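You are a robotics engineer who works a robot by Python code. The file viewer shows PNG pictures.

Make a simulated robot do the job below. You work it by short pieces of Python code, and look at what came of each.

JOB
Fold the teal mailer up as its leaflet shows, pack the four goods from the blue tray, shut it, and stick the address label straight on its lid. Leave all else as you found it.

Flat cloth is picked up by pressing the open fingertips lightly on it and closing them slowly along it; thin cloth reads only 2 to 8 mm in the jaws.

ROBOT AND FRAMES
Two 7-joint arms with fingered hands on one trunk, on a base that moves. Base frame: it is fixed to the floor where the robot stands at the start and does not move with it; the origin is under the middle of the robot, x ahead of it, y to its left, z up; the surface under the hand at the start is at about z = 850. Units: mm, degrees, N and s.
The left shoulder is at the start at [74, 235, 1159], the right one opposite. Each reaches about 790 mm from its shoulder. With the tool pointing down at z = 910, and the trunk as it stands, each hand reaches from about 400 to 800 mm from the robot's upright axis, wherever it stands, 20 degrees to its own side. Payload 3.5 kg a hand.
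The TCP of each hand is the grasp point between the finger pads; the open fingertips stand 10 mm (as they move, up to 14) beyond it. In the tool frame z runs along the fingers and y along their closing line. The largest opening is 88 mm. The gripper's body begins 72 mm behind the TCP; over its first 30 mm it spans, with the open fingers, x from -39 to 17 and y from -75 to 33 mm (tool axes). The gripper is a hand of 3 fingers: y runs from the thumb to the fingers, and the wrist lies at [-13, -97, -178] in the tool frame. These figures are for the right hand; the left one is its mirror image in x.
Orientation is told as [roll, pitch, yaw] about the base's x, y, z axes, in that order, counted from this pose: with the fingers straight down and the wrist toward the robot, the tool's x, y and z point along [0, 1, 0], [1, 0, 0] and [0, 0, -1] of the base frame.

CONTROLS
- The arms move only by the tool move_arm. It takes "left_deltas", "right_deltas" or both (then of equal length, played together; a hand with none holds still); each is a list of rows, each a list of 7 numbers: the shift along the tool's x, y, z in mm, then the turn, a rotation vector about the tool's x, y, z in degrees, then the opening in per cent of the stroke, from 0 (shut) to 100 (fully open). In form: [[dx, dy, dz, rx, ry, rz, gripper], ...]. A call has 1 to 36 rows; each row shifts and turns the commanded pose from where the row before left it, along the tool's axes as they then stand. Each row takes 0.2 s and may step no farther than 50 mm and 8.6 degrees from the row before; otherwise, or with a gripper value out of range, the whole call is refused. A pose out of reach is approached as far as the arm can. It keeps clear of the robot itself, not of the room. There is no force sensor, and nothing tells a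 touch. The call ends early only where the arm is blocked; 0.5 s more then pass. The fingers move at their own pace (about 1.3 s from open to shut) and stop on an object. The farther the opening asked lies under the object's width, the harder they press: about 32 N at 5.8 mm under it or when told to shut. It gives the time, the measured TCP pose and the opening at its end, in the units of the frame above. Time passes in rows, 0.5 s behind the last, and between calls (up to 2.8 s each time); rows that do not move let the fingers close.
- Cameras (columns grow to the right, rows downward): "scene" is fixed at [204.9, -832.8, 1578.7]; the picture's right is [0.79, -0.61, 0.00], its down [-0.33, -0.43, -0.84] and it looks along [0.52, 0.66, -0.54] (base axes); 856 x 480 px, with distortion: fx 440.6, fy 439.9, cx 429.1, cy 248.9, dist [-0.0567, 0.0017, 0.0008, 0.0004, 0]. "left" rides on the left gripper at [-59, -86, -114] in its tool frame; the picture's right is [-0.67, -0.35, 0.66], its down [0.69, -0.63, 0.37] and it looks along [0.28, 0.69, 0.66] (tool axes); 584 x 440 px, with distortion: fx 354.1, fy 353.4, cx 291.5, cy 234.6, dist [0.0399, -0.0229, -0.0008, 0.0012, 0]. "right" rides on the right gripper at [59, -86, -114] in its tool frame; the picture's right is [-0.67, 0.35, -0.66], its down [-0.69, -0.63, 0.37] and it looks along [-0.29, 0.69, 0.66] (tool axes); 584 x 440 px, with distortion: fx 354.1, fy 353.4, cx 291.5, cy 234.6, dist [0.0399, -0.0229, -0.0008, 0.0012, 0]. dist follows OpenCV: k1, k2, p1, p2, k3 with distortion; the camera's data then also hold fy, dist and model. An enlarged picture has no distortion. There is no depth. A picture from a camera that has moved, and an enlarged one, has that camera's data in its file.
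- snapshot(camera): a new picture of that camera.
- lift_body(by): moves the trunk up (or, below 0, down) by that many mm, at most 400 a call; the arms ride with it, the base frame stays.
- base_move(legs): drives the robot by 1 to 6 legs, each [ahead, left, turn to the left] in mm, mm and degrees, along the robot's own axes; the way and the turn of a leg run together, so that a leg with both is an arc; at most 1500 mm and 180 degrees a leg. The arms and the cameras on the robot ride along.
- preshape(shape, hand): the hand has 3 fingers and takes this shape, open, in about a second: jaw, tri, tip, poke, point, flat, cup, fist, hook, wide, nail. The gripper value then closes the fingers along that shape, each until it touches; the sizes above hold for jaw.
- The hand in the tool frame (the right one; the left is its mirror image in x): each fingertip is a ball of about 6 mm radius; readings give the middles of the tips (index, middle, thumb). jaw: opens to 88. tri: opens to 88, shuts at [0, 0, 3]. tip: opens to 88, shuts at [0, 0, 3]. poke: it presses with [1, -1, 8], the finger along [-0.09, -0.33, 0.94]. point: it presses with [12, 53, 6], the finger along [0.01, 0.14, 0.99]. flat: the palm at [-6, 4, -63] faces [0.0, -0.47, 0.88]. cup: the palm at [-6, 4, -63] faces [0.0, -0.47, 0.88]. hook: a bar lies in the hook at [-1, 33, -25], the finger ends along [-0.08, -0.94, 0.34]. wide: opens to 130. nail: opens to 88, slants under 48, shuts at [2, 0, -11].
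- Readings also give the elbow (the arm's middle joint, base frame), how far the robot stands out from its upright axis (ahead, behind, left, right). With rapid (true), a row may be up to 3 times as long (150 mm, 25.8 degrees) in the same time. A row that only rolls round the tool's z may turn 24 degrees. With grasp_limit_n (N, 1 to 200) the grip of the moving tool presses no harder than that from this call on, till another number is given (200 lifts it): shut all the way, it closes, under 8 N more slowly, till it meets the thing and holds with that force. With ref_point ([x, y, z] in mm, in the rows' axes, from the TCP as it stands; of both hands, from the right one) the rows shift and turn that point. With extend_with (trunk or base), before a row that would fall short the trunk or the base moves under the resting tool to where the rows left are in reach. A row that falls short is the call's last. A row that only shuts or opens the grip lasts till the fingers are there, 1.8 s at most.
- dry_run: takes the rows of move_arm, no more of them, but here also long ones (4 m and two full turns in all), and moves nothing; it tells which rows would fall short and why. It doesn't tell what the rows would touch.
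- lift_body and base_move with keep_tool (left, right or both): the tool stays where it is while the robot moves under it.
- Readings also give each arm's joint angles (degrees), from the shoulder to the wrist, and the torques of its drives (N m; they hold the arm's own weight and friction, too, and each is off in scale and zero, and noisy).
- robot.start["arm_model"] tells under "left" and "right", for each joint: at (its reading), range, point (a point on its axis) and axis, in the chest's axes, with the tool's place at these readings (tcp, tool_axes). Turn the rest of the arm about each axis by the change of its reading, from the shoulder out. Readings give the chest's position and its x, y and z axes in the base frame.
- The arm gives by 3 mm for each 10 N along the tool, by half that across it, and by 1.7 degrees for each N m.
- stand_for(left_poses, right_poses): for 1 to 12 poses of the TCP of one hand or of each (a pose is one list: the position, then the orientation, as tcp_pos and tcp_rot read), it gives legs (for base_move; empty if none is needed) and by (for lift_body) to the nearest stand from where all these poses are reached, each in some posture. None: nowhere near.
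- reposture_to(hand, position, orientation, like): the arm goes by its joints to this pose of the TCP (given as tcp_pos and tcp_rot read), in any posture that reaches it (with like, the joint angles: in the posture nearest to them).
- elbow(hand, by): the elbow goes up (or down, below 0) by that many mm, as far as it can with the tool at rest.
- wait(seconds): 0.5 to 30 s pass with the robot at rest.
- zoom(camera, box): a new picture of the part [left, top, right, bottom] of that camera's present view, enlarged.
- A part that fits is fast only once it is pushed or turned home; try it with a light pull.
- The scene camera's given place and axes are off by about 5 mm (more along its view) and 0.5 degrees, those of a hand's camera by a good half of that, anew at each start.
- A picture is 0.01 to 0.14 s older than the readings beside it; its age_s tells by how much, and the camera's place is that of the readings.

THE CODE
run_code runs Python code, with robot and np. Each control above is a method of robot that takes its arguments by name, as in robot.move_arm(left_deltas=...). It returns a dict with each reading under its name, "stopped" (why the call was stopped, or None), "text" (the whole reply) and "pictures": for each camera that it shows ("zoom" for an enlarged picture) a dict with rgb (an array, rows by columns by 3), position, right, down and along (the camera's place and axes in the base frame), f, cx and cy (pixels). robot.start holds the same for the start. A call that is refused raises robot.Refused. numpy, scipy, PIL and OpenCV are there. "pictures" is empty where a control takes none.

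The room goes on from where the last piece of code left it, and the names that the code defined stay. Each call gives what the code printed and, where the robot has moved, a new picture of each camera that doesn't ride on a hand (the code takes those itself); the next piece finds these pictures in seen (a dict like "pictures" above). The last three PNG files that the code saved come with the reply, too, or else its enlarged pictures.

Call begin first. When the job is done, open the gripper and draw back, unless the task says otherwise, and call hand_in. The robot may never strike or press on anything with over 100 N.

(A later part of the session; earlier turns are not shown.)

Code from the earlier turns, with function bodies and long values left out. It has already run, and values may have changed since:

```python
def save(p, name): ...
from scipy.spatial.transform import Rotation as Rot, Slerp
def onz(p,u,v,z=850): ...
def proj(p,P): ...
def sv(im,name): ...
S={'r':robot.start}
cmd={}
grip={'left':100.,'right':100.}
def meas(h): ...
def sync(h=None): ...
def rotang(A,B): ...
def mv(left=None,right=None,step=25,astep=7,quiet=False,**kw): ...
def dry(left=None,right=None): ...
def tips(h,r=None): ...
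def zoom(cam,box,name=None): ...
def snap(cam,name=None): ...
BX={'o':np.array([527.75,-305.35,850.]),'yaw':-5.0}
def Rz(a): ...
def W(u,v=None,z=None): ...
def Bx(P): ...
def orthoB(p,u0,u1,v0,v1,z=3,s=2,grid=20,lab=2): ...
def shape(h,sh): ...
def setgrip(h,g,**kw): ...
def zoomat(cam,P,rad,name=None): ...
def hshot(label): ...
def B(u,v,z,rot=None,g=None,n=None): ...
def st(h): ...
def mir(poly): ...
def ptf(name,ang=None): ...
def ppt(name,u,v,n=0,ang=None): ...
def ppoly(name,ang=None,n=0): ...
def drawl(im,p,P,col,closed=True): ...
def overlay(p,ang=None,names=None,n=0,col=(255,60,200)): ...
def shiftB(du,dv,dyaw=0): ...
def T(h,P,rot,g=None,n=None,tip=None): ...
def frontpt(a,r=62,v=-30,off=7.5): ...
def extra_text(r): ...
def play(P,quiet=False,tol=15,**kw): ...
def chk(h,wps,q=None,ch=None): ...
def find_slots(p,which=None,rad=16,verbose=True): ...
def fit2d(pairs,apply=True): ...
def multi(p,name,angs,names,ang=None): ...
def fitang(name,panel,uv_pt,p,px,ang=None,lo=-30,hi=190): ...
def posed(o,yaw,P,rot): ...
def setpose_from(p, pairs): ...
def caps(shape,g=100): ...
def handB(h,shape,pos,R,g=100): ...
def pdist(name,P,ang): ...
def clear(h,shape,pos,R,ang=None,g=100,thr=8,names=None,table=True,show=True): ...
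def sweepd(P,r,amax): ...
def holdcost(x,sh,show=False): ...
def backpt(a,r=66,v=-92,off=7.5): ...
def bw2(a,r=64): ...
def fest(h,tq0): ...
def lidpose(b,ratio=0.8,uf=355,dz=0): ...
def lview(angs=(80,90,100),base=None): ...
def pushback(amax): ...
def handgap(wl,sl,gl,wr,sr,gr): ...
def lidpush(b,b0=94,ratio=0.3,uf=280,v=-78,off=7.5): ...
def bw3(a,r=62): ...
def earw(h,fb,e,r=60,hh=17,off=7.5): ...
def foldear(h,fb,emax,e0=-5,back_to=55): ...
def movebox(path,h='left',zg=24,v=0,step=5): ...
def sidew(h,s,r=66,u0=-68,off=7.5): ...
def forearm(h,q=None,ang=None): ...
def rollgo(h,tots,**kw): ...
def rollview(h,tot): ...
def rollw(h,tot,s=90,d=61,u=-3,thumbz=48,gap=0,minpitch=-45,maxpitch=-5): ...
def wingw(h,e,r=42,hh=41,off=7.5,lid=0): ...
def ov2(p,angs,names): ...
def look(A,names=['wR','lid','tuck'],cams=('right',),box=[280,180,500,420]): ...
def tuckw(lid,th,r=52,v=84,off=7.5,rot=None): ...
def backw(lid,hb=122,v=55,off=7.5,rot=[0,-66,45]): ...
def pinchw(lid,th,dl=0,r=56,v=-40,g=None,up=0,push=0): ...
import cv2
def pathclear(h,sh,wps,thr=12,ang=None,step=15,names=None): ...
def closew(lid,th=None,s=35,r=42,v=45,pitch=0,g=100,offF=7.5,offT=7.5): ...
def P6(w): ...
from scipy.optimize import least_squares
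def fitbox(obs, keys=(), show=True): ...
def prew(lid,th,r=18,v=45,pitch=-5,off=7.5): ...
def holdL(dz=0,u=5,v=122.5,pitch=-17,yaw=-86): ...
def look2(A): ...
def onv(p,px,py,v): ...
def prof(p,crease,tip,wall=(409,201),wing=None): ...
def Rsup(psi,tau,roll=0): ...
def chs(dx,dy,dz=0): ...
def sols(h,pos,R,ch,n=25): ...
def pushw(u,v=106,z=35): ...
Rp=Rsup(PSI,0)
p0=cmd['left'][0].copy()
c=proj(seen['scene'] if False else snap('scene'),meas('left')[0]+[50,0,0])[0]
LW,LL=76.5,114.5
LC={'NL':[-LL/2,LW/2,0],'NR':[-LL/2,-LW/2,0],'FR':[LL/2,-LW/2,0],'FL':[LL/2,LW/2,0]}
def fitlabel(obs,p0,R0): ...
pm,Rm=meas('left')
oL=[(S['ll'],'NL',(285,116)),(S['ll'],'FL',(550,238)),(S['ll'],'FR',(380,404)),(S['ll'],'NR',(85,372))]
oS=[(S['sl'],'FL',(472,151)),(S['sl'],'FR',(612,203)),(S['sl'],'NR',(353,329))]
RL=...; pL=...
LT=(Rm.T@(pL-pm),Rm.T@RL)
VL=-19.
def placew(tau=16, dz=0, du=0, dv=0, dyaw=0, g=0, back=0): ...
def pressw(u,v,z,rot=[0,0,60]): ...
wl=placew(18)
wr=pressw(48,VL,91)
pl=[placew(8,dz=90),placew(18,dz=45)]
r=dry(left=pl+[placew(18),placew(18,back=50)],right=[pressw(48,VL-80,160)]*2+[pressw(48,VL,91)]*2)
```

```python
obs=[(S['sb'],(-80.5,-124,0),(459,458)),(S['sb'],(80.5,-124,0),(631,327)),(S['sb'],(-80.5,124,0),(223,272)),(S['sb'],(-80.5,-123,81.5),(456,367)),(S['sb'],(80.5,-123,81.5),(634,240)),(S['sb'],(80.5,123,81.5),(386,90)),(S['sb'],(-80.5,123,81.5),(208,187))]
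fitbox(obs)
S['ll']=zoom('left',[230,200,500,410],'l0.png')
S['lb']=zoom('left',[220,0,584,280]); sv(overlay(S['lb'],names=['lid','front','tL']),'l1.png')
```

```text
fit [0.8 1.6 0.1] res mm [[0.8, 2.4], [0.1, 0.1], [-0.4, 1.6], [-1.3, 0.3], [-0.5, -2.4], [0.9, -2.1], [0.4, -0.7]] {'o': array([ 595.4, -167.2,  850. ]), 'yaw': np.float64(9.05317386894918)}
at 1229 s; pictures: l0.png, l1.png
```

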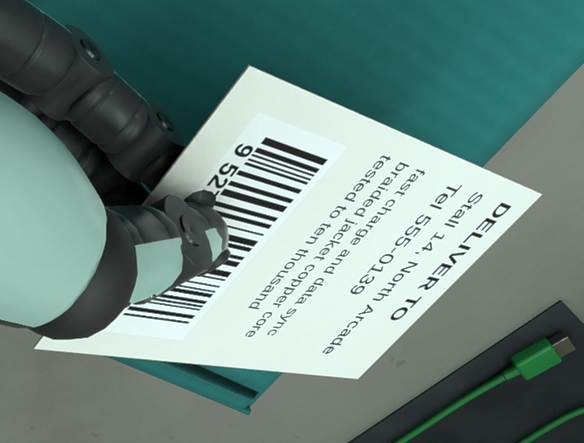

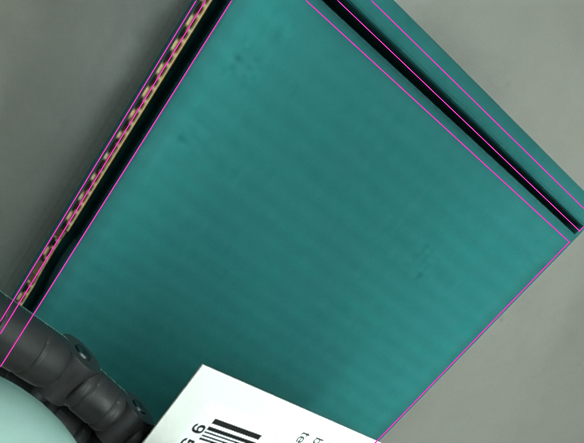

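```python
pm,Rm=meas('left')
oL=[(S['ll'],'NL',(249,65)),(S['ll'],'FL',(542,195)),(S['ll'],'FR',(359,378)),(S['ll'],'NR',(34,348))]
oS=[(S['sb'],'FL',(462,113)),(S['sb'],'FR',(538,158)),(S['sb'],'NR',(412,193))]
for o in (oL,oL+oS):
    pL,RL=fitlabel(o,pm+Rm@LT[0],Rm@LT[1]); print(Bx(pL),Rot.from_matrix(Rz(-BX['yaw'])@RL).as_euler('xyz',degrees=True).round(2),'in-hand change',(Rm.T@(pL-pm)-LT[0]).round(1),rotang(Rm.T@RL,LT[1]))
LT=(Rm.T@(pL-pm),Rm.T@RL)
def edgeang(p,P0,P1,w=5,n=40,zf=lambda u:80.0):
    # strongest step across the line P0-P1 (box u,v), returns offsets and angle
    P0=np.array(P0,float);P1=np.array(P1,float); d=(P1-P0)/np.linalg.norm(P1-P0); nn=np.array([-d[1],d[0]]); ss=np.linspace(-w,w,int(w*20)+1); out=[]
    for t in np.linspace(0,1,n):
        Q=P0+(P1-P0)*t+ss[:,None]*nn; uv=proj(p,W(np.c_[Q,[zf(u) for u in Q[:,0]]])).astype(np.float32)
        pr_=cv2.remap(p['rgb'].astype(np.float32),uv[None,:,0],uv[None,:,1],cv2.INTER_LINEAR)[0]
        from scipy.ndimage import gaussian_filter1d
        gr=np.linalg.norm(gaussian_filter1d(pr_,4,axis=0,order=1),axis=1); out.append((t*np.linalg.norm(P1-P0),ss[gr.argmax()]))
    out=np.array(out); c=np.polyfit(out[:,0],out[:,1],1); k=np.abs(np.polyval(c,out[:,0])-out[:,1])<1; c=np.polyfit(out[k,0],out[k,1],1)
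    print('edge',P0,P1,'offset %.1f..%.1f angle %.2f n %d'%(c[1],np.polyval(c,out[-1,0]),np.degrees(np.arctan(c[0])),k.sum())); return c
zl=lambda u:79.7+u*0.02
edgeang(S['lb'],(78,108),(78,10),w=4,zf=zl); edgeang(S['lb'],(-35,113),(70,113),w=2.5,zf=zl)
edgeang(S['sb'],(78,-20),(78,-108),w=4,zf=zl); edgeang(S['sb'],(-76,-108),(-76,40),w=3,zf=zl)
```

```text
res [[-0.1, 0.2], [0.2, -0.2], [-0.2, 0.2], [0.1, -0.1]]
[  3.7 -18.8 141.7] [-0.1 18.   0.8] in-hand change [-0.6  1.6  1.9] 0.8146902900994204
res [[0.7, 0.1], [-0.8, 0.3], [-0.6, 0.7], [0.9, -0.5], [-2.0, -0.5], [0.8, 0.1], [0.4, 0.3]]
[  4.8 -19.4 140.5] [-0.8 18.   0.2] in-hand change [-0.2  2.3  3.4] 0.9290425686645317
edge [ 78. 108.] [78. 10.] offset -0.6..-0.8 angle -0.08 n 39
edge [-35. 113.] [ 70. 113.] offset 1.6..1.7 angle 0.05 n 40
edge [ 78. -20.] [  78. -108.] offset -0.9..-0.9 angle -0.03 n 40
edge [ -76. -108.] [-76.  40.] offset 2.3..2.5 angle 0.05 n 38
at 1229 s; pictures: none, as the robot has not moved
```

```python
DY=-0.35
mv(left=[placew(18,dz=8,dyaw=DY)],step=8)
pr=[pressw(20,VL-170,190,[0,-5,50]),pressw(48,VL-30,135),pressw(48,VL,125)]
print([handgap(cmd['left'],'jaw',0,w,'point',100) for w in pr])
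mv(right=pr,step=20)
S['ll']=zoom('left',[230,130,560,420],'l0.png')
S['sb']=zoom('scene',[340,260,450,350],'z0.png')
S['right']=snap('right','r0.png')
st('left'); st('right')
```

```text
left pos [ 555.  -189.3  974. ] rot [ -4.2  68.4 176. ] w 2.0 err [ 0.4  0.6 -0.7] 0.4 deg J [  74.   45.  -58.  120.   93. -125.  -52.]
[(178, 'mid3', 'idx3'), (78, 'th3', 'th2'), (58, 'th3', 'th2')]
right pos [ 639.3 -230.8  974.1] rot [ 0.2  0.1 69.1] w 0.0 err [ 1.7  1.2 -0.9] 0.2 deg J [ 84.  14. -41.  54. 100. -86.  -2.]
left tcpB [-42.  -13.9 124.4] cmd [-43.8 -16.  124.7] tipsB [[-41.1, -8.4, 119.4], [-43.1, -23.7, 120.0], [-39.0, -14.4, 127.5]] w 1.8 tq [11.93, 3.69, 6.46, 0.99, -0.34, -0.19, -0.04]
right tcpB [ 33.4 -69.7 124.1] cmd [ 31.5 -70.6 125. ] tipsB [[48.6, -20.9, 121.9], [37.4, -79.0, 172.0], [35.1, -39.9, 146.4]] w 0.0 tq [15.85, 2.58, 4.23, 3.54, 0.26, 0.34, 0.09]
at 1237 s; pictures: scene, l0.png, z0.png, r0.png
```

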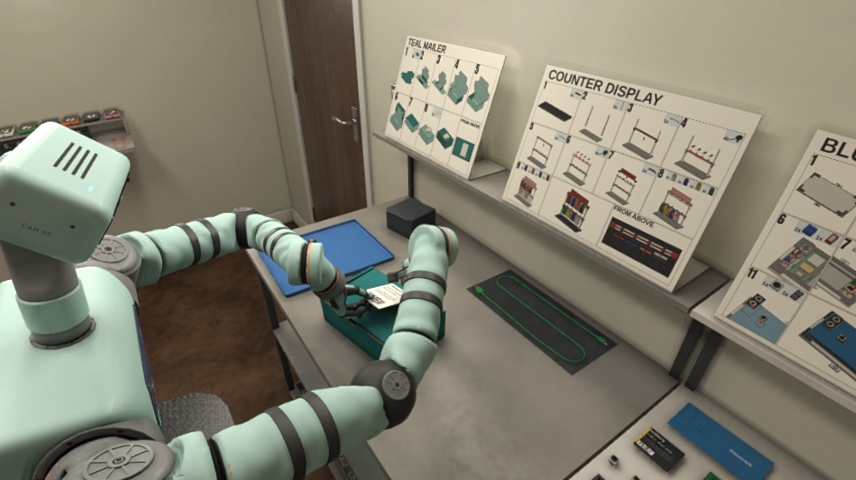

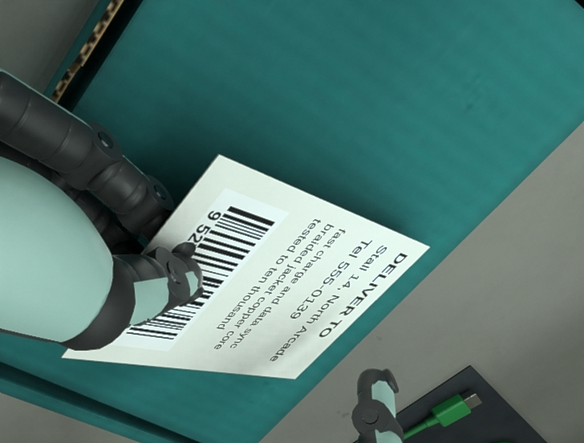

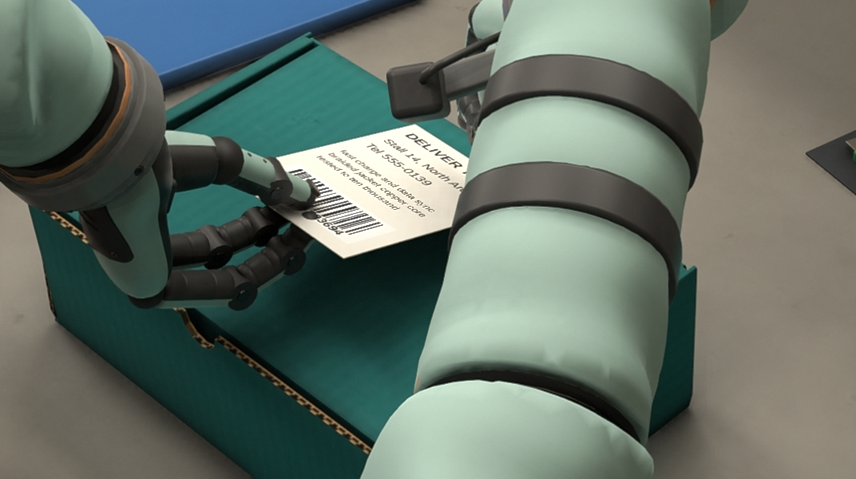

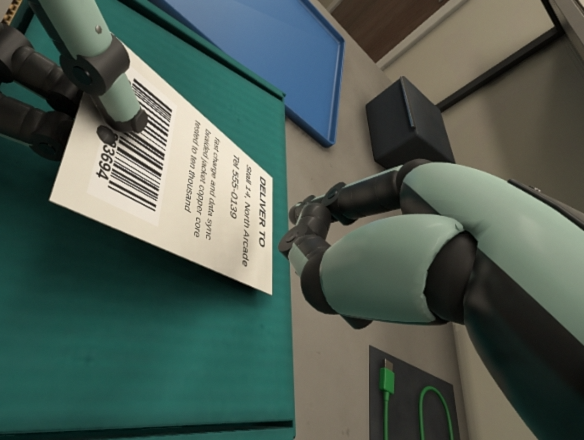

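```python
pm,Rm=meas('left')
oL=[(S['ll'],'NL',(218,154)),(S['ll'],'FL',(430,247)),(S['ll'],'FR',(296,379)),(S['ll'],'NR',(62,357))]
oS=[(S['sb'],'FL',(415,124)),(S['sb'],'NR',(344,257))]
oR=[(S['right'],'NR',(49.5,200)),(S['right'],'FR',(272.5,295)),(S['right'],'FL',(273,178))]
for o in (oL,oL+oS+oR):
    pL,RL=fitlabel(o,pm+Rm@LT[0],Rm@LT[1]); print(Bx(pL),Rot.from_matrix(Rz(-BX['yaw'])@RL).as_euler('xyz',degrees=True).round(2),{k:Bx(pL+RL@np.array(v)).round(1).tolist() for k,v in LC.items()})
edgeang(S['ll'],(78,70),(78,-60),w=4,zf=zl); edgeang(S['right'],(78,100),(78,20),w=4,zf=zl)
```

```text
res [[-0.0, 0.1], [0.1, -0.1], [-0.1, 0.1], [0.0, -0.1]]
[  1.8 -14.2 107.5] [ 1.1 18.3  0.6] {'NL': [-52.7, 23.5, 126.2], 'NR': [-52.4, -53.0, 124.8], 'FR': [56.3, -51.9, 88.8], 'FL': [56.0, 24.6, 90.2]}
res [[0.9, 0.5], [0.5, 0.9], [0.7, 1.3], [1.2, 0.3], [-0.0, -0.0], [-0.4, 1.0], [-0.3, 0.3], [-1.4, -0.7], [-2.2, 0.1]]
[  3.2 -14.6 107.3] [ 0.6 18.1  0.3] {'NL': [-51.3, 23.4, 125.4], 'NR': [-51.1, -53.1, 124.6], 'FR': [57.7, -52.5, 89.1], 'FL': [57.6, 24.0, 89.9]}
edge [78. 70.] [ 78. -60.] offset -2.8..-2.9 angle -0.03 n 40
edge [ 78. 100.] [78. 20.] offset 1.7..1.3 angle -0.33 n 40
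at 1237 s; pictures: none, as the robot has not moved
```

```python
DY=-0.8; DV=-3.0
mv(left=[placew(18,dz=6,dyaw=DY,dv=DV),placew(18,dz=-1,dyaw=DY,dv=DV)],step=2)
mv(right=[pressw(47,VL+1,102)],step=8)
st('right'); st('left'); tq0R=np.array(S['r']['right_joint torques'])
S['ll']=zoom('left',[230,130,560,420],'l0.png')
S['right']=snap('right','r0.png')
```

```text
left pos [ 555.5 -191.2  965.4] rot [ -3.7  68.2 175.8] w 1.9 err [ 0.5  0.9 -0.3] 0.2 deg J [  72.   44.  -58.  120.   91. -124.  -53.]
right pos [ 638.2 -232.   951.2] rot [ 0.2  0.1 69.1] w 0.0 err [ 1.8 -0.8 -0.8] 0.2 deg J [ 82.  14. -41.  54.  98. -84.  -3.]
right tcpB [ 32.1 -70.7 101.2] cmd [ 30.5 -69.6 102. ] tipsB [[47.3, -21.9, 99.0], [36.2, -80.0, 149.1], [33.8, -40.9, 123.5]] w 0.0 tq [16.23, 2.19, 4.69, 3.95, 0.29, 0.36, 0.1]
left tcpB [-43.1 -17.4 115.4] cmd [-43.8 -18.2 115.7] tipsB [[-42.1, -12.0, 110.4], [-44.3, -27.3, 111.0], [-40.5, -18.2, 118.5]] w 1.8 tq [12.29, 3.84, 6.39, 0.9, -0.34, -0.19, -0.06]
at 1240 s; pictures: scene, l0.png, r0.png
```

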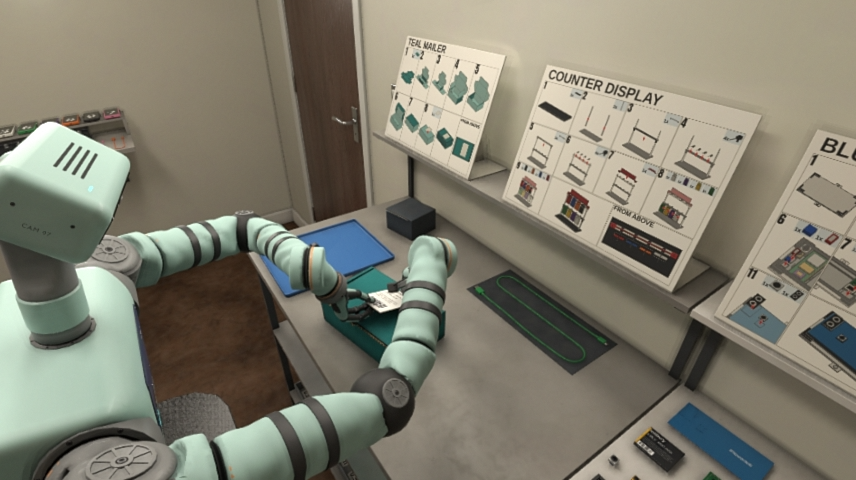

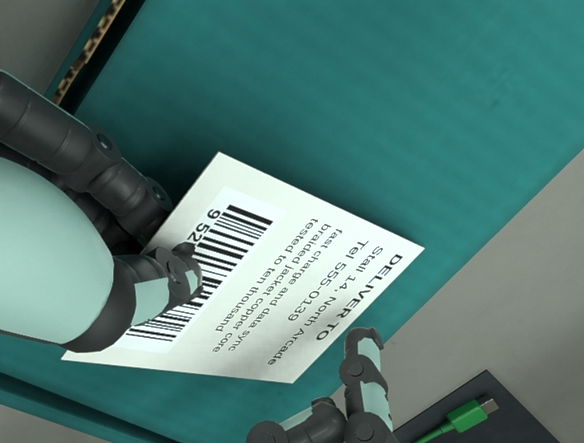

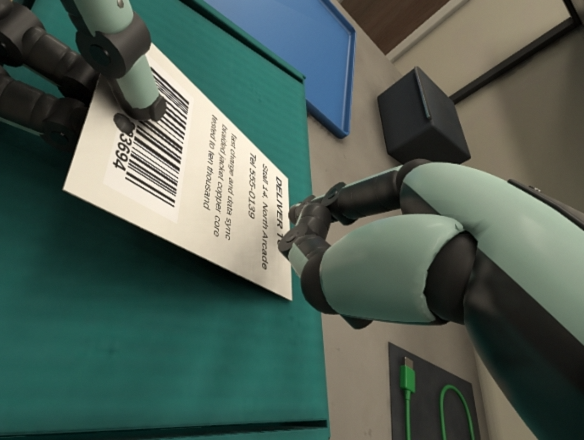

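```python
pm,Rm=meas('left')
oL=[(S['ll'],'NL',(218,151)),(S['ll'],'FL',(425,248)),(S['ll'],'FR',(293,383)),(S['ll'],'NR',(61,360))]
oR=[(S['right'],'NR',(63,188)),(S['right'],'FR',(292,300)),(S['right'],'FL',(288,176))]
for o in (oL,oL+oR):
    pL,RL=fitlabel(o,pm+Rm@LT[0],Rm@LT[1]); print(Bx(pL),Rot.from_matrix(Rz(-BX['yaw'])@RL).as_euler('xyz',degrees=True).round(2),{k:Bx(pL+RL@np.array(v)).round(1).tolist() for k,v in LC.items()})
print('far edge on lid, left cam',Bx(onz(S['ll'],425,248,931)),Bx(onz(S['ll'],293,383,931)),' right cam',Bx(onz(S['right'],288,176,931)),Bx(onz(S['right'],292,300,931)))
print('tip',Bx(onz(S['ll'],365,341,949)),proj(S['ll'],tips('right')[0]),proj(S['right'],tips('right')[0]))
```

```text
res [[0.1, 0.2], [-0.0, -0.1], [0.0, 0.1], [-0.1, -0.1]]
[  2.9 -20.6  99.1] [-0.8 18.6 -1.1] {'NL': [-50.7, 18.7, 116.9], 'NR': [-51.9, -57.8, 117.9], 'FR': [56.6, -59.8, 81.3], 'FL': [57.8, 16.7, 80.4]}
res [[0.1, 0.3], [0.3, -0.2], [0.2, 0.1], [-0.1, 0.1], [-0.3, -0.0], [-0.1, -0.3], [-0.2, 0.5]]
[  2.9 -20.5  99.4] [-0.7 18.6 -1. ] {'NL': [-50.8, 18.7, 117.3], 'NR': [-51.8, -57.8, 118.1], 'FR': [56.6, -59.6, 81.5], 'FL': [57.7, 16.9, 80.7]}
far edge on lid, left cam [57.2 16.7 81. ] [ 56.9 -60.   81. ]  right cam [57.6 17.3 81. ] [ 57.1 -59.8  81. ]
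tip [ 48.1 -19.1  99. ] [[358.2 345.4]] [[297.8 215.1]]
at 1240 s; pictures: none, as the robot has not moved
```

```python
DY=-0.25; DV=-2.0
mv(left=[placew(18,dz=-1,dyaw=DY,dv=DV)+(2,)],step=2)
mv(right=[pressw(47,VL+1,90.5)],step=2)
st('right'); print(fest('right',tq0R).round(1))
S['right']=snap('right','r1.png')
p0,R0=cmd['left']
w=(p0-5*R0[:,1],R0,24); clear('left','jaw',w[0],w[1],g=24,thr=15)
mv(left=[w+(4,)])
r=robot.wait(seconds=0.5); S['r']=r
st('left')
S['ll']=zoom('left',[230,130,560,420],'l0.png')
S['right']=snap('right','r0.png')
```

```text
left pos [ 556.7 -192.1  966.7] rot [ -3.8  68.1 176.2] w 1.9 err [ 1.8 -0.1  1. ] 0.3 deg J [  73.   44.  -58.  120.   91. -124.  -53.]
right pos [ 637.4 -232.2  941.4] rot [ 0.2  0.  69.1] w 0.0 err [ 1.  -1.   0.9] 0.2 deg J [ 81.  14. -41.  54.  97. -83.  -4.]
right tcpB [ 31.3 -70.8  91.4] cmd [ 30.5 -69.6  90.5] tipsB [[46.5, -22.0, 89.2], [35.3, -80.2, 139.3], [33.0, -41.0, 113.7]] w 0.0 tq [15.25, 1.79, 4.34, 3.84, 0.26, 0.4, 0.06]
[-0.  -0.6  1.8]
    mid1-front 12 | mid2-front 12 | mid1-lid 14 | mid2-lid 14 | mid1-tuck 14 | mid2-tuck 14
STOPPED/SHORT None
left pos [ 556.4 -191.   971.2] rot [ -3.8  68.1 176.4] w 17.6 err [-0.4  1.2  0.8] 179.1 deg J [  73.   44.  -58.  120.   92. -124.  -53.]
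Traceback (most recent call last):
  File "code214", line 8, in <module>
    mv(left=[w+(4,)])
    ~~^^^^^^^^^^^^^^^
  File "code4", line 53, in mv
    return play(P,quiet,**kw)
  File "code27", line 18, in play
    raise RuntimeError('move fell short')
RuntimeError: move fell short
at 1243 s; pictures: scene, r1.png
```

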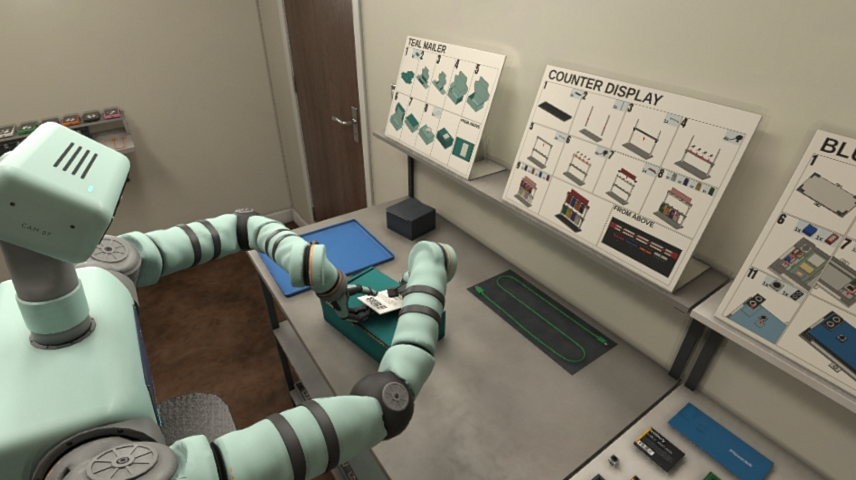

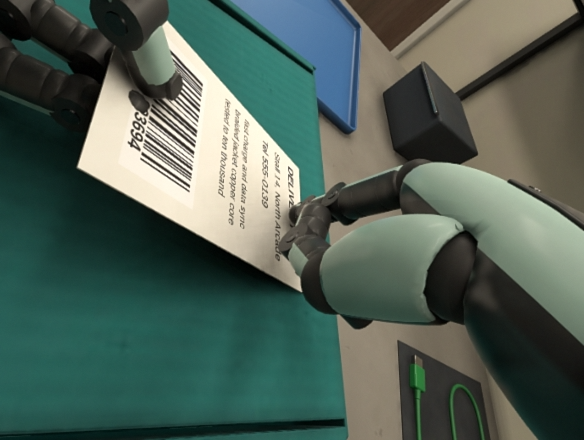

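```python
Rcmd=R0.copy()
R0=np.array([[0,1,0],[1,0,0],[0,0,-1.]]).T
print(rotang(meas('left')[1],Rcmd))
cmd['left']=(w[0],Rcmd); grip['left']=24.
st('left'); st('right')
S['ll']=zoom('left',[230,130,560,420],'l0.png')
S['right']=snap('right','r0.png')
```

```text
0.38509275981799124
left tcpB [-42.2 -17.4 121.2] cmd [-42.  -18.6 120.4] tipsB [[-44.9, -11.8, 105.8], [-47.4, -26.5, 104.5], [-33.3, -18.3, 136.1]] w 17.6 tq [12.26, 3.66, 6.42, 0.75, -0.33, -0.23, -0.03]
right tcpB [ 31.3 -70.8  91.2] cmd [ 30.5 -69.6  90.5] tipsB [[45.9, -19.1, 91.0], [35.3, -80.1, 139.1], [33.0, -40.9, 113.5]] w 80.6 tq [15.93, 1.73, 4.41, 3.77, 0.3, 0.42, 0.06]
at 1243 s; pictures: l0.png, r0.png
```

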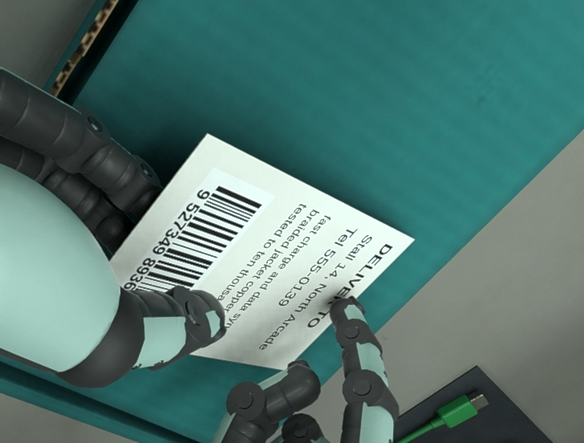

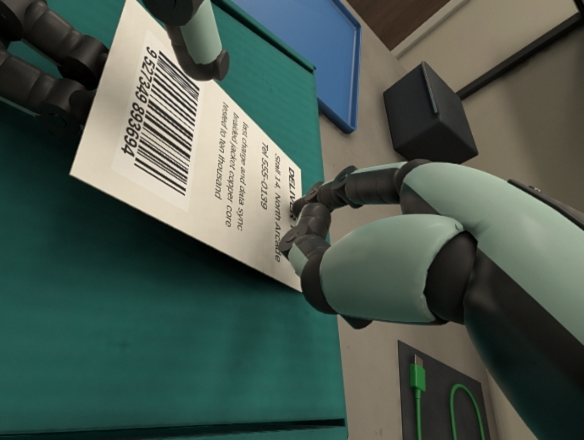

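```python
oo=[(S['ll'],'NL',(207,133)),(S['ll'],'FL',(414,239)),(S['right'],'NR',(69,177))]
oo+=[(S['right'],'FL',(300,169))]
pL,RL=fitlabel(oo,pL,RL); print(Bx(pL),Rot.from_matrix(Rz(-BX['yaw'])@RL).as_euler('xyz',degrees=True).round(2))
pc_,Rc_=cmd['left']; eu=W(1,0,0)-W(0,0,0)
mv(left=[(pc_-10*eu+[0,0,-2],Rc_,24),(pc_-20*eu+[0,0,-3],Rc_,24),(pc_-34*eu+[0,0,-2],Rc_,24)],step=2.5)
st('left'); st('right')
S['ll']=zoom('left',[230,130,560,420],'l0.png')
S['right']=snap('right','r0.png')
```

```text
res [[0.1, -0.1], [-0.0, 0.3], [0.1, 0.1], [-0.3, -0.2]]
[  3.6 -19.7  94. ] [ 0.5 16.3 -1. ]
left pos [ 524.9 -196.6  969.7] rot [ -3.8  68.1 176.4] w 20.4 err [1.7 0.9 1.3] 0.4 deg J [  74.   44.  -61.  125.   95. -128.  -43.]
left tcpB [-74.2 -17.9 119.7] cmd [-76.  -18.6 118.4] tipsB [[-76.9, -12.4, 104.3], [-79.4, -27.0, 103.0], [-66.5, -19.2, 134.9]] w 20.4 tq [11.99, 3.92, 6.54, 0.81, -0.35, -0.15, -0.09]
right tcpB [ 31.1 -70.8  91.1] cmd [ 30.5 -69.6  90.5] tipsB [[45.7, -19.1, 90.9], [35.1, -80.1, 139.0], [32.8, -40.9, 113.4]] w 80.6 tq [16.48, 1.51, 4.79, 3.8, 0.26, 0.33, 0.12]
at 1247 s; pictures: scene, l0.png, r0.png
```

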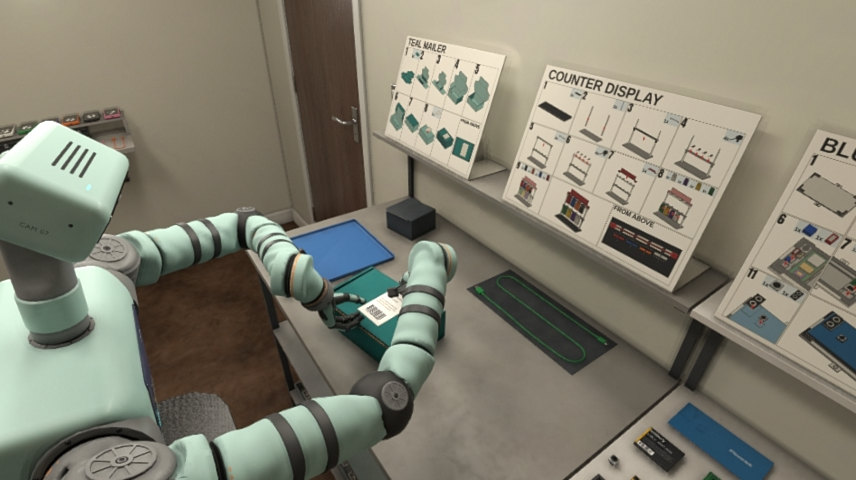

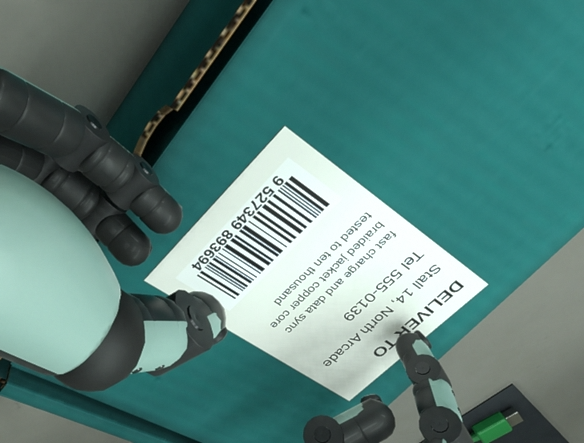

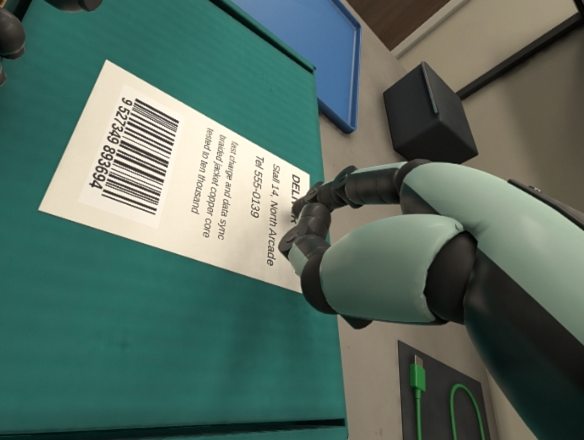

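```python
oo=[(S['ll'],'NL',(286,126)),(S['ll'],'FL',(488,285)),(S['ll'],'FR',(349,401)),(S['ll'],'NR',(145,280)),(S['right'],'NR',(38,210)),(S['right'],'NL',(108,60))]
pL,RL=fitlabel(oo,pL,RL); print(Bx(pL),Rot.from_matrix(Rz(-BX['yaw'])@RL).as_euler('xyz',degrees=True).round(2))
zl2=lambda u:80.2+u*0.02
print('label');edgeang(S['ll'],(-50,18),(50,18),w=5,zf=zl2); edgeang(S['right'],(-50,-58),(40,-58),w=5,zf=zl2); edgeang(S['right'],(-57,12),(-57,-52),w=5,zf=zl2)
print('lid'); edgeang(S['ll'],(78,60),(78,0),w=4,zf=zl); edgeang(S['right'],(-40,-112),(70,-112),w=3,zf=zl)
```

```text
res [[-0.6, 0.6], [-0.2, 0.5], [-0.1, -0.2], [0.2, -0.5], [1.0, -0.8], [-0.7, 0.1]]
[  5.6 -15.8  76.2] [ 0.5 -2.6 -4.5]
label
edge [-50.  18.] [50. 18.] offset -3.1..3.2 angle 3.63 n 9
edge [-50. -58.] [ 40. -58.] offset 4.6..-2.1 angle -4.26 n 40
edge [-57.  12.] [-57. -52.] offset 2.8..3.2 angle 0.42 n 12
lid
edge [78. 60.] [78.  0.] offset -3.2..-3.3 angle -0.11 n 34
edge [ -40. -112.] [  70. -112.] offset -2.3..-2.5 angle -0.14 n 40
at 1247 s; pictures: none, as the robot has not moved
```

```python
pl=[(W(-85,10,165),Rc_,24),(W(-90,90,205),Rc_,24)]
pr=[pressw(47,VL+1,110),pressw(20,VL+20,135,[0,0,70])]
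r=dry(left=pl,right=pr)
if 'every row' in r['text']:
    mv(right=pr[:1],step=8); mv(left=pl,step=15); mv(right=pr[1:],step=15)
S['left']=snap('left'); S['right']=snap('right')
sv(np.hstack([orthoB(S['left'],-90,90,-130,130,z=80,s=2.5,grid=20),orthoB(S['right'],-90,90,-130,130,z=80,s=2.5,grid=20)]),'o.png')
sv(np.hstack([S['left']['rgb'],S['right']['rgb']]),'l0.png')
```

```text
every row is in reach
left fingertips at the last pose, as now bent (base frame): [[490.0, -87.0, 1039.0], [490.0, -102.0, 1039.0], [501.0, -93.0, 1070.0]]
right fingertips at the last pose, as now bent (base frame): [[615.0, -165.0, 985.0], [624.0, -225.0, 1033.0], [608.0, -190.0, 1007.0]]
right pos [ 637.7 -232.4  961.8] rot [ 0.2  0.1 69.1] w 80.6 err [ 1.3 -1.2  1.8] 0.2 deg J [ 82.  14. -41.  54.  98. -85.  -3.]
left pos [ 493.2  -91.1 1056.6] rot [ -3.6  68.3 176.5] w 20.4 err [0.9 1.4 1.6] 0.2 deg J [  76.   70.  -47.  140.  114. -124.  -51.]
right pos [ 615.3 -217.3  984.6] rot [ 0.1  0.2 79.3] w 80.6 err [-0.9 -0.  -0.4] 0.3 deg J [ 85.  13. -39.  54. 105. -92.  -7.]
at 1251 s; pictures: scene, o.png, l0.png
```

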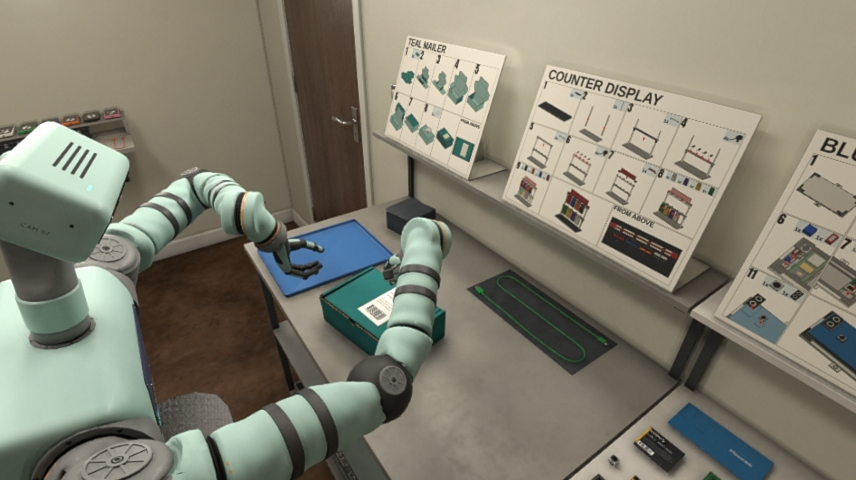

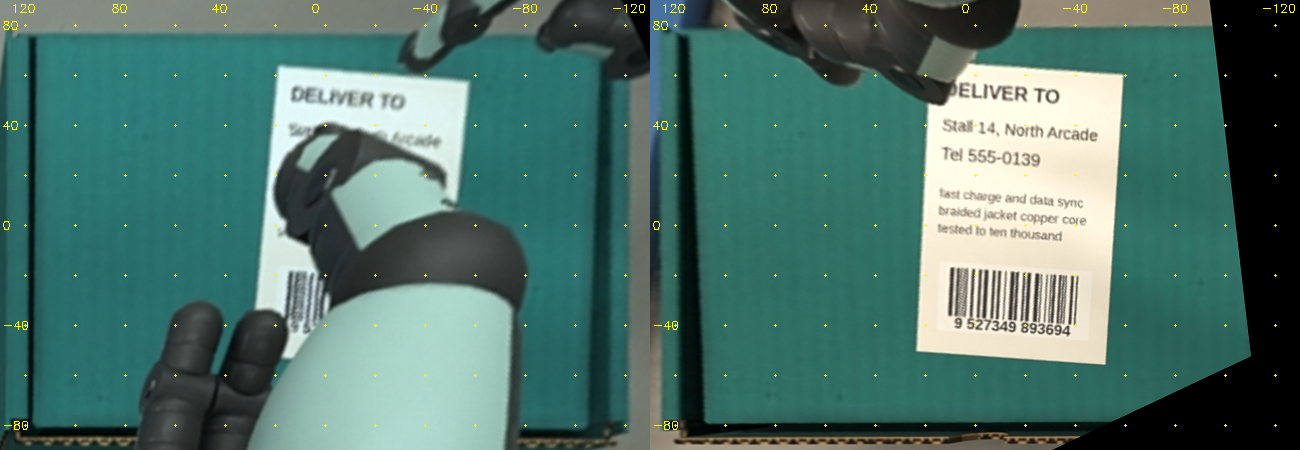

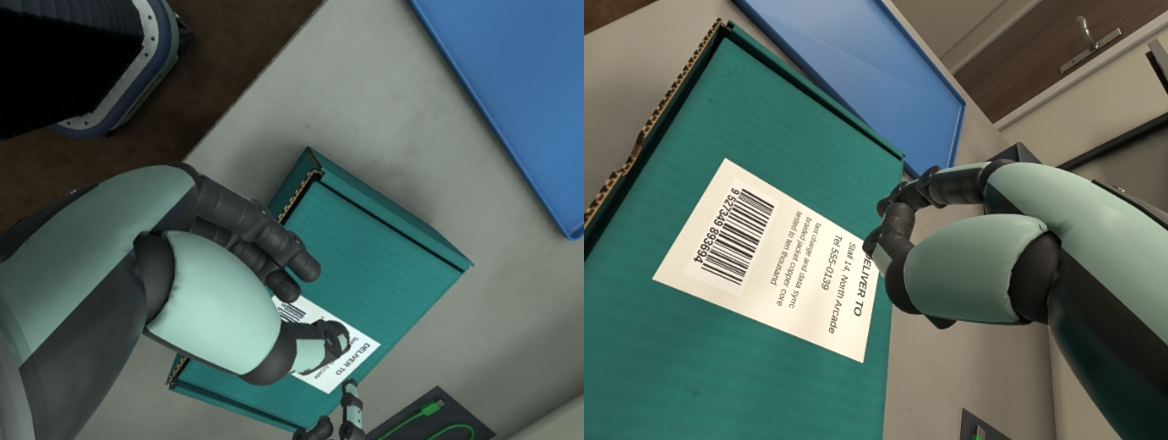

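```python
RP=[0,0,70]
mv(right=[pressw(-44,40,112,RP)],step=15)
st('right'); tq0R=np.array(S['r']['right_joint torques'])
e=Bx(tips('right')[0])-[-44,40,112]; print(e)
mv(right=[pressw(-44-e[0],40-e[1],92-e[2],RP),pressw(-44-e[0],40-e[1],83-e[2],RP)],step=4)
st('right'); print(fest('right',tq0R).round(1))
def labview(name='o.png'):
    S['left']=snap('left'); S['right']=snap('right')
    sv(np.hstack([orthoB(S['left'],-90,90,-130,130,z=80,s=2.5,grid=20),orthoB(S['right'],-90,90,-130,130,z=80,s=2.5,grid=20)]),name)
labview(); save(S['right'],'r0.png')
```

```text
right pos [ 548.6 -189.2  963. ] rot [ 0.1  0.2 79.2] w 80.6 err [ 1.7 -0.4  1. ] 0.3 deg J [ 78.  15. -44.  76.  99. -89.   8.]
right tcpB [-49.7 -14.4 113. ] cmd [-51.3 -13.7 112. ] tipsB [[-44.3, 39.1, 112.6], [-44.1, -22.7, 160.9], [-53.2, 15.4, 135.2]] w 80.6 tq [15.13, 0.4, 5.42, 3.29, 0.33, 0.36, 0.07]
[-0.3 -0.9  0.6]
right pos [ 547.2 -188.4  933. ] rot [ 0.2  0.2 79.3] w 80.6 err [ 0.2 -0.5  0.6] 0.4 deg J [ 75.  14. -45.  75.  96. -87.   5.]
right tcpB [-50.9 -13.4  83. ] cmd [-51.  -12.8  82.4] tipsB [[-45.6, 40.1, 82.7], [-45.2, -21.7, 130.9], [-54.5, 16.4, 105.3]] w 80.6 tq [14.79, 0.64, 5.28, 3.36, 0.2, 0.42, 0.12]
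[0.3 0.6 0.3]
at 1255 s; pictures: scene, o.png, r0.png
```

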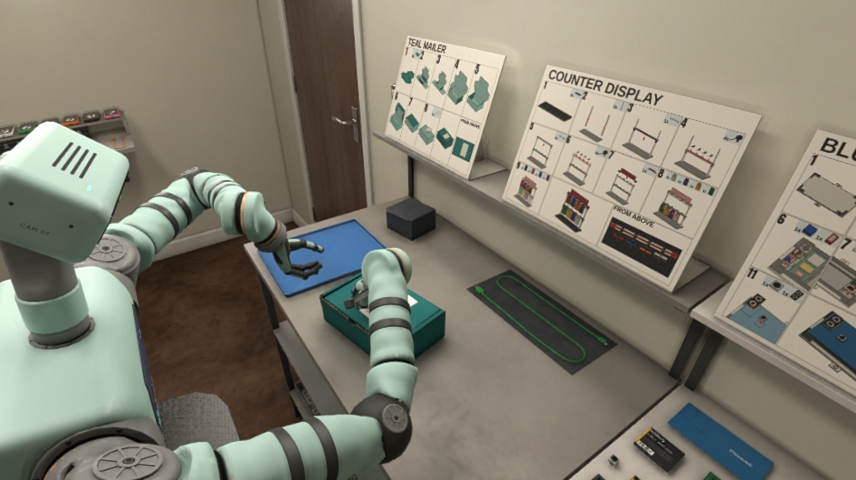

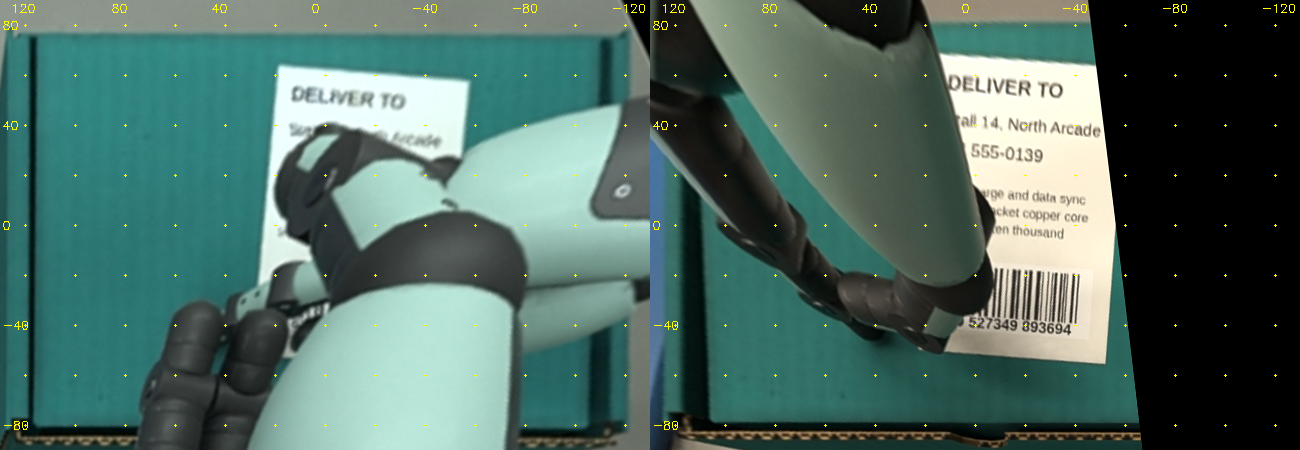

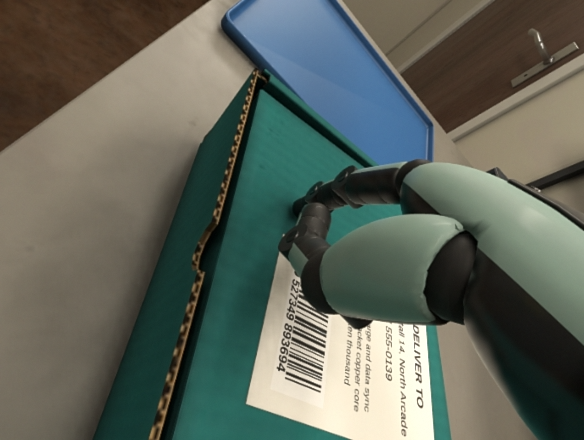

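```python
def nud(v,z): return pressw(-44-e[0],v-e[1],z-e[2],RP)
mv(right=[nud(40,81.3)],step=1); st('right'); print(fest('right',tq0R).round(1))
mv(right=[nud(24,81.3)],step=1.5); st('right'); print(fest('right',tq0R).round(1))
labview()
```

```text
right pos [ 548.1 -188.3  932.2] rot [ 0.2  0.1 79.2] w 80.6 err [ 1.1 -0.4  1.5] 0.3 deg J [ 75.  14. -45.  75.  96. -87.   5.]
right tcpB [-50.  -13.4  82.2] cmd [-51.  -12.8  80.7] tipsB [[-43.8, 40.9, 81.8], [-44.4, -21.8, 130.1], [-53.5, 16.3, 104.5]] w 80.6 tq [13.95, 0.9, 5.58, 3.68, 0.21, 0.34, 0.07]
[2.2 2.4 0. ]
right pos [ 551.6 -204.1  930.7] rot [ 0.3  0.1 79.2] w 0.0 err [ 2.1 -0.4  0. ] 0.3 deg J [ 74.  16. -45.  77.  98. -87.   4.]
right tcpB [-49.  -29.6  80.7] cmd [-51.  -28.8  80.7] tipsB [[-42.8, 24.8, 80.3], [-43.3, -38.0, 128.6], [-52.5, 0.1, 103.0]] w 0.0 tq [12.97, 2.06, 5.0, 3.4, -0.05, -0.14, 0.03]
[3.5 5.5 0.9]
at 1258 s; pictures: scene, o.png
```

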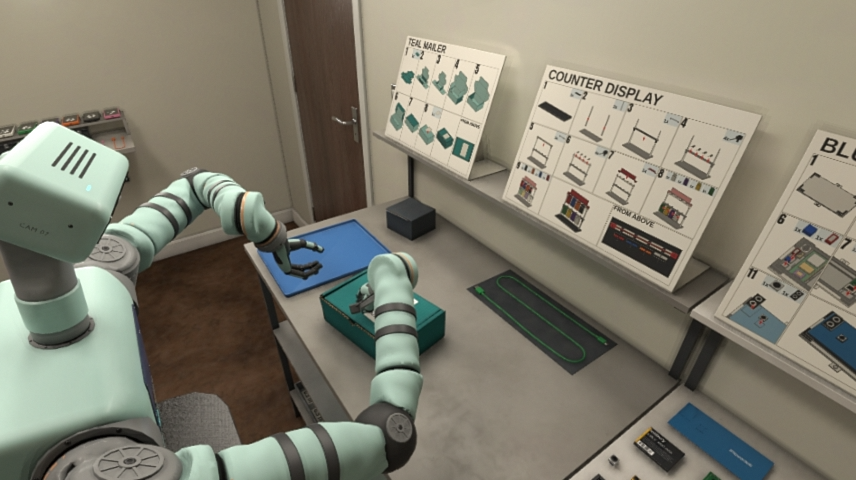

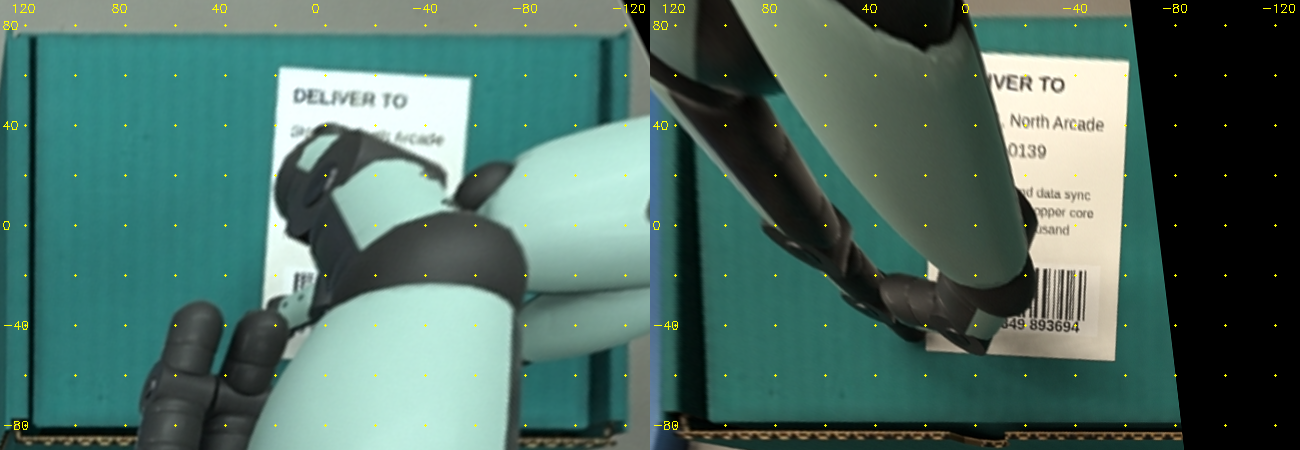

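```python
def labang():
    z=zoom('left',[300,300,420,420])
    c=edgeang(z,(61,10),(61,-52),w=6,zf=zl2); c2=edgeang(z,(78,15),(78,-50),w=4,zf=zl)
    a=np.degrees(np.arctan(c[0])-np.arctan(c2[0])); print('label angle %.2f'%a); return a
labang()
v=24
mv(right=[nud(20,81.3)],step=1,quiet=True); a=labang(); v=20
st('right'); labview()
```

```text
edge [61. 10.] [ 61. -52.] offset 0.7..-2.8 angle -3.28 n 40
edge [78. 15.] [ 78. -50.] offset -1.9..-2.0 angle -0.13 n 40
label angle -3.14
edge [61. 10.] [ 61. -52.] offset 0.5..-1.3 angle -1.65 n 40
edge [78. 15.] [ 78. -50.] offset -1.9..-2.1 angle -0.14 n 40
label angle -1.50
right tcpB [-51.3 -32.9  82.4] cmd [-51.  -32.8  80.7] tipsB [[-45.1, 21.4, 82.0], [-45.7, -41.4, 130.3], [-54.8, -3.2, 104.7]] w 0.0 tq [13.87, 0.45, 4.82, 2.86, 0.04, 0.07, 0.07]
at 1259 s; pictures: scene, o.png
```

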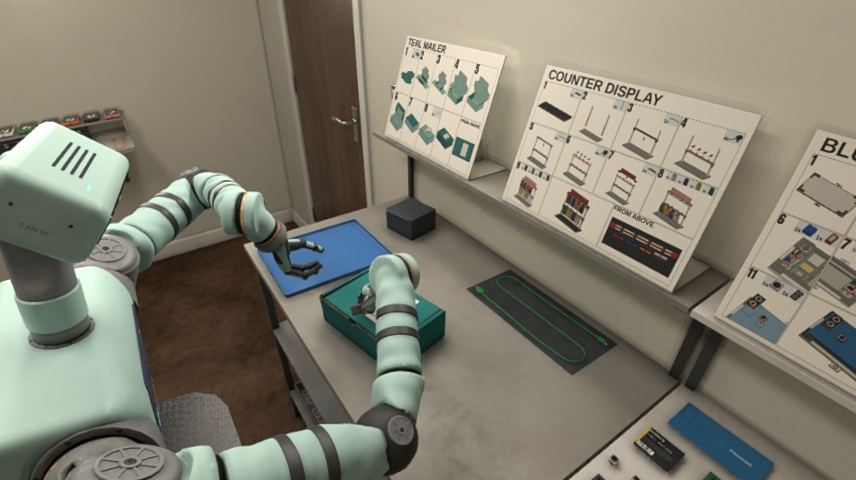

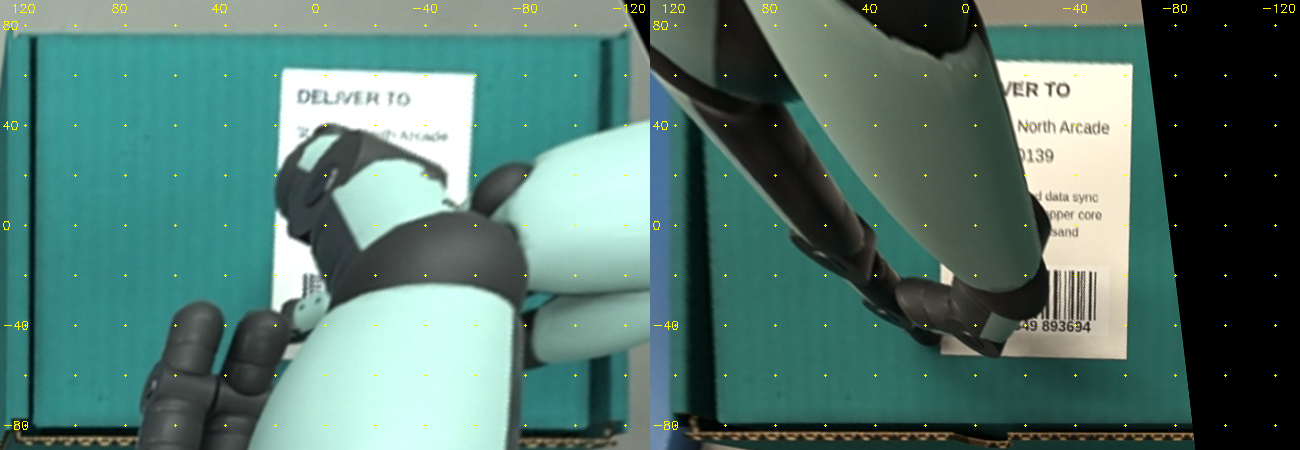

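```python
mv(right=[nud(23,84),nud(24,105)],step=4,quiet=True)
mv(right=[pressw(48,-85,135,RP)],step=15)
labview()
z=S['right']
print('right cam label'); edgeang(z,(-53,10),(-53,-52),w=5,zf=zl2); edgeang(z,(-45,15),(40,15),w=5,zf=zl2); edgeang(z,(-45,-60),(20,-60),w=5,zf=zl2)
print('lid'); edgeang(z,(-79,100),(-79,20),w=4,zf=zl); edgeang(z,(-60,111),(60,111),w=4,zf=zl)
```

```text
right pos [ 657.9 -297.5  986.8] rot [ 0.4  0.1 79.3] w 80.3 err [0.5 0.3 1.8] 0.5 deg J [ 86.  18. -36.  44. 111. -96. -19.]
right cam label
edge [-53.  10.] [-53. -52.] offset 2.6..0.9 angle -1.57 n 40
edge [-45.  15.] [40. 15.] offset 1.7..0.8 angle -0.55 n 40
edge [-45. -60.] [ 20. -60.] offset 1.0..-0.1 angle -0.94 n 40
lid
edge [-79. 100.] [-79.  20.] offset -4.0..-4.0 angle -0.00 n 12
edge [-60. 111.] [ 60. 111.] offset -3.7..2.0 angle 2.70 n 28
at 1264 s; pictures: scene, o.png
```

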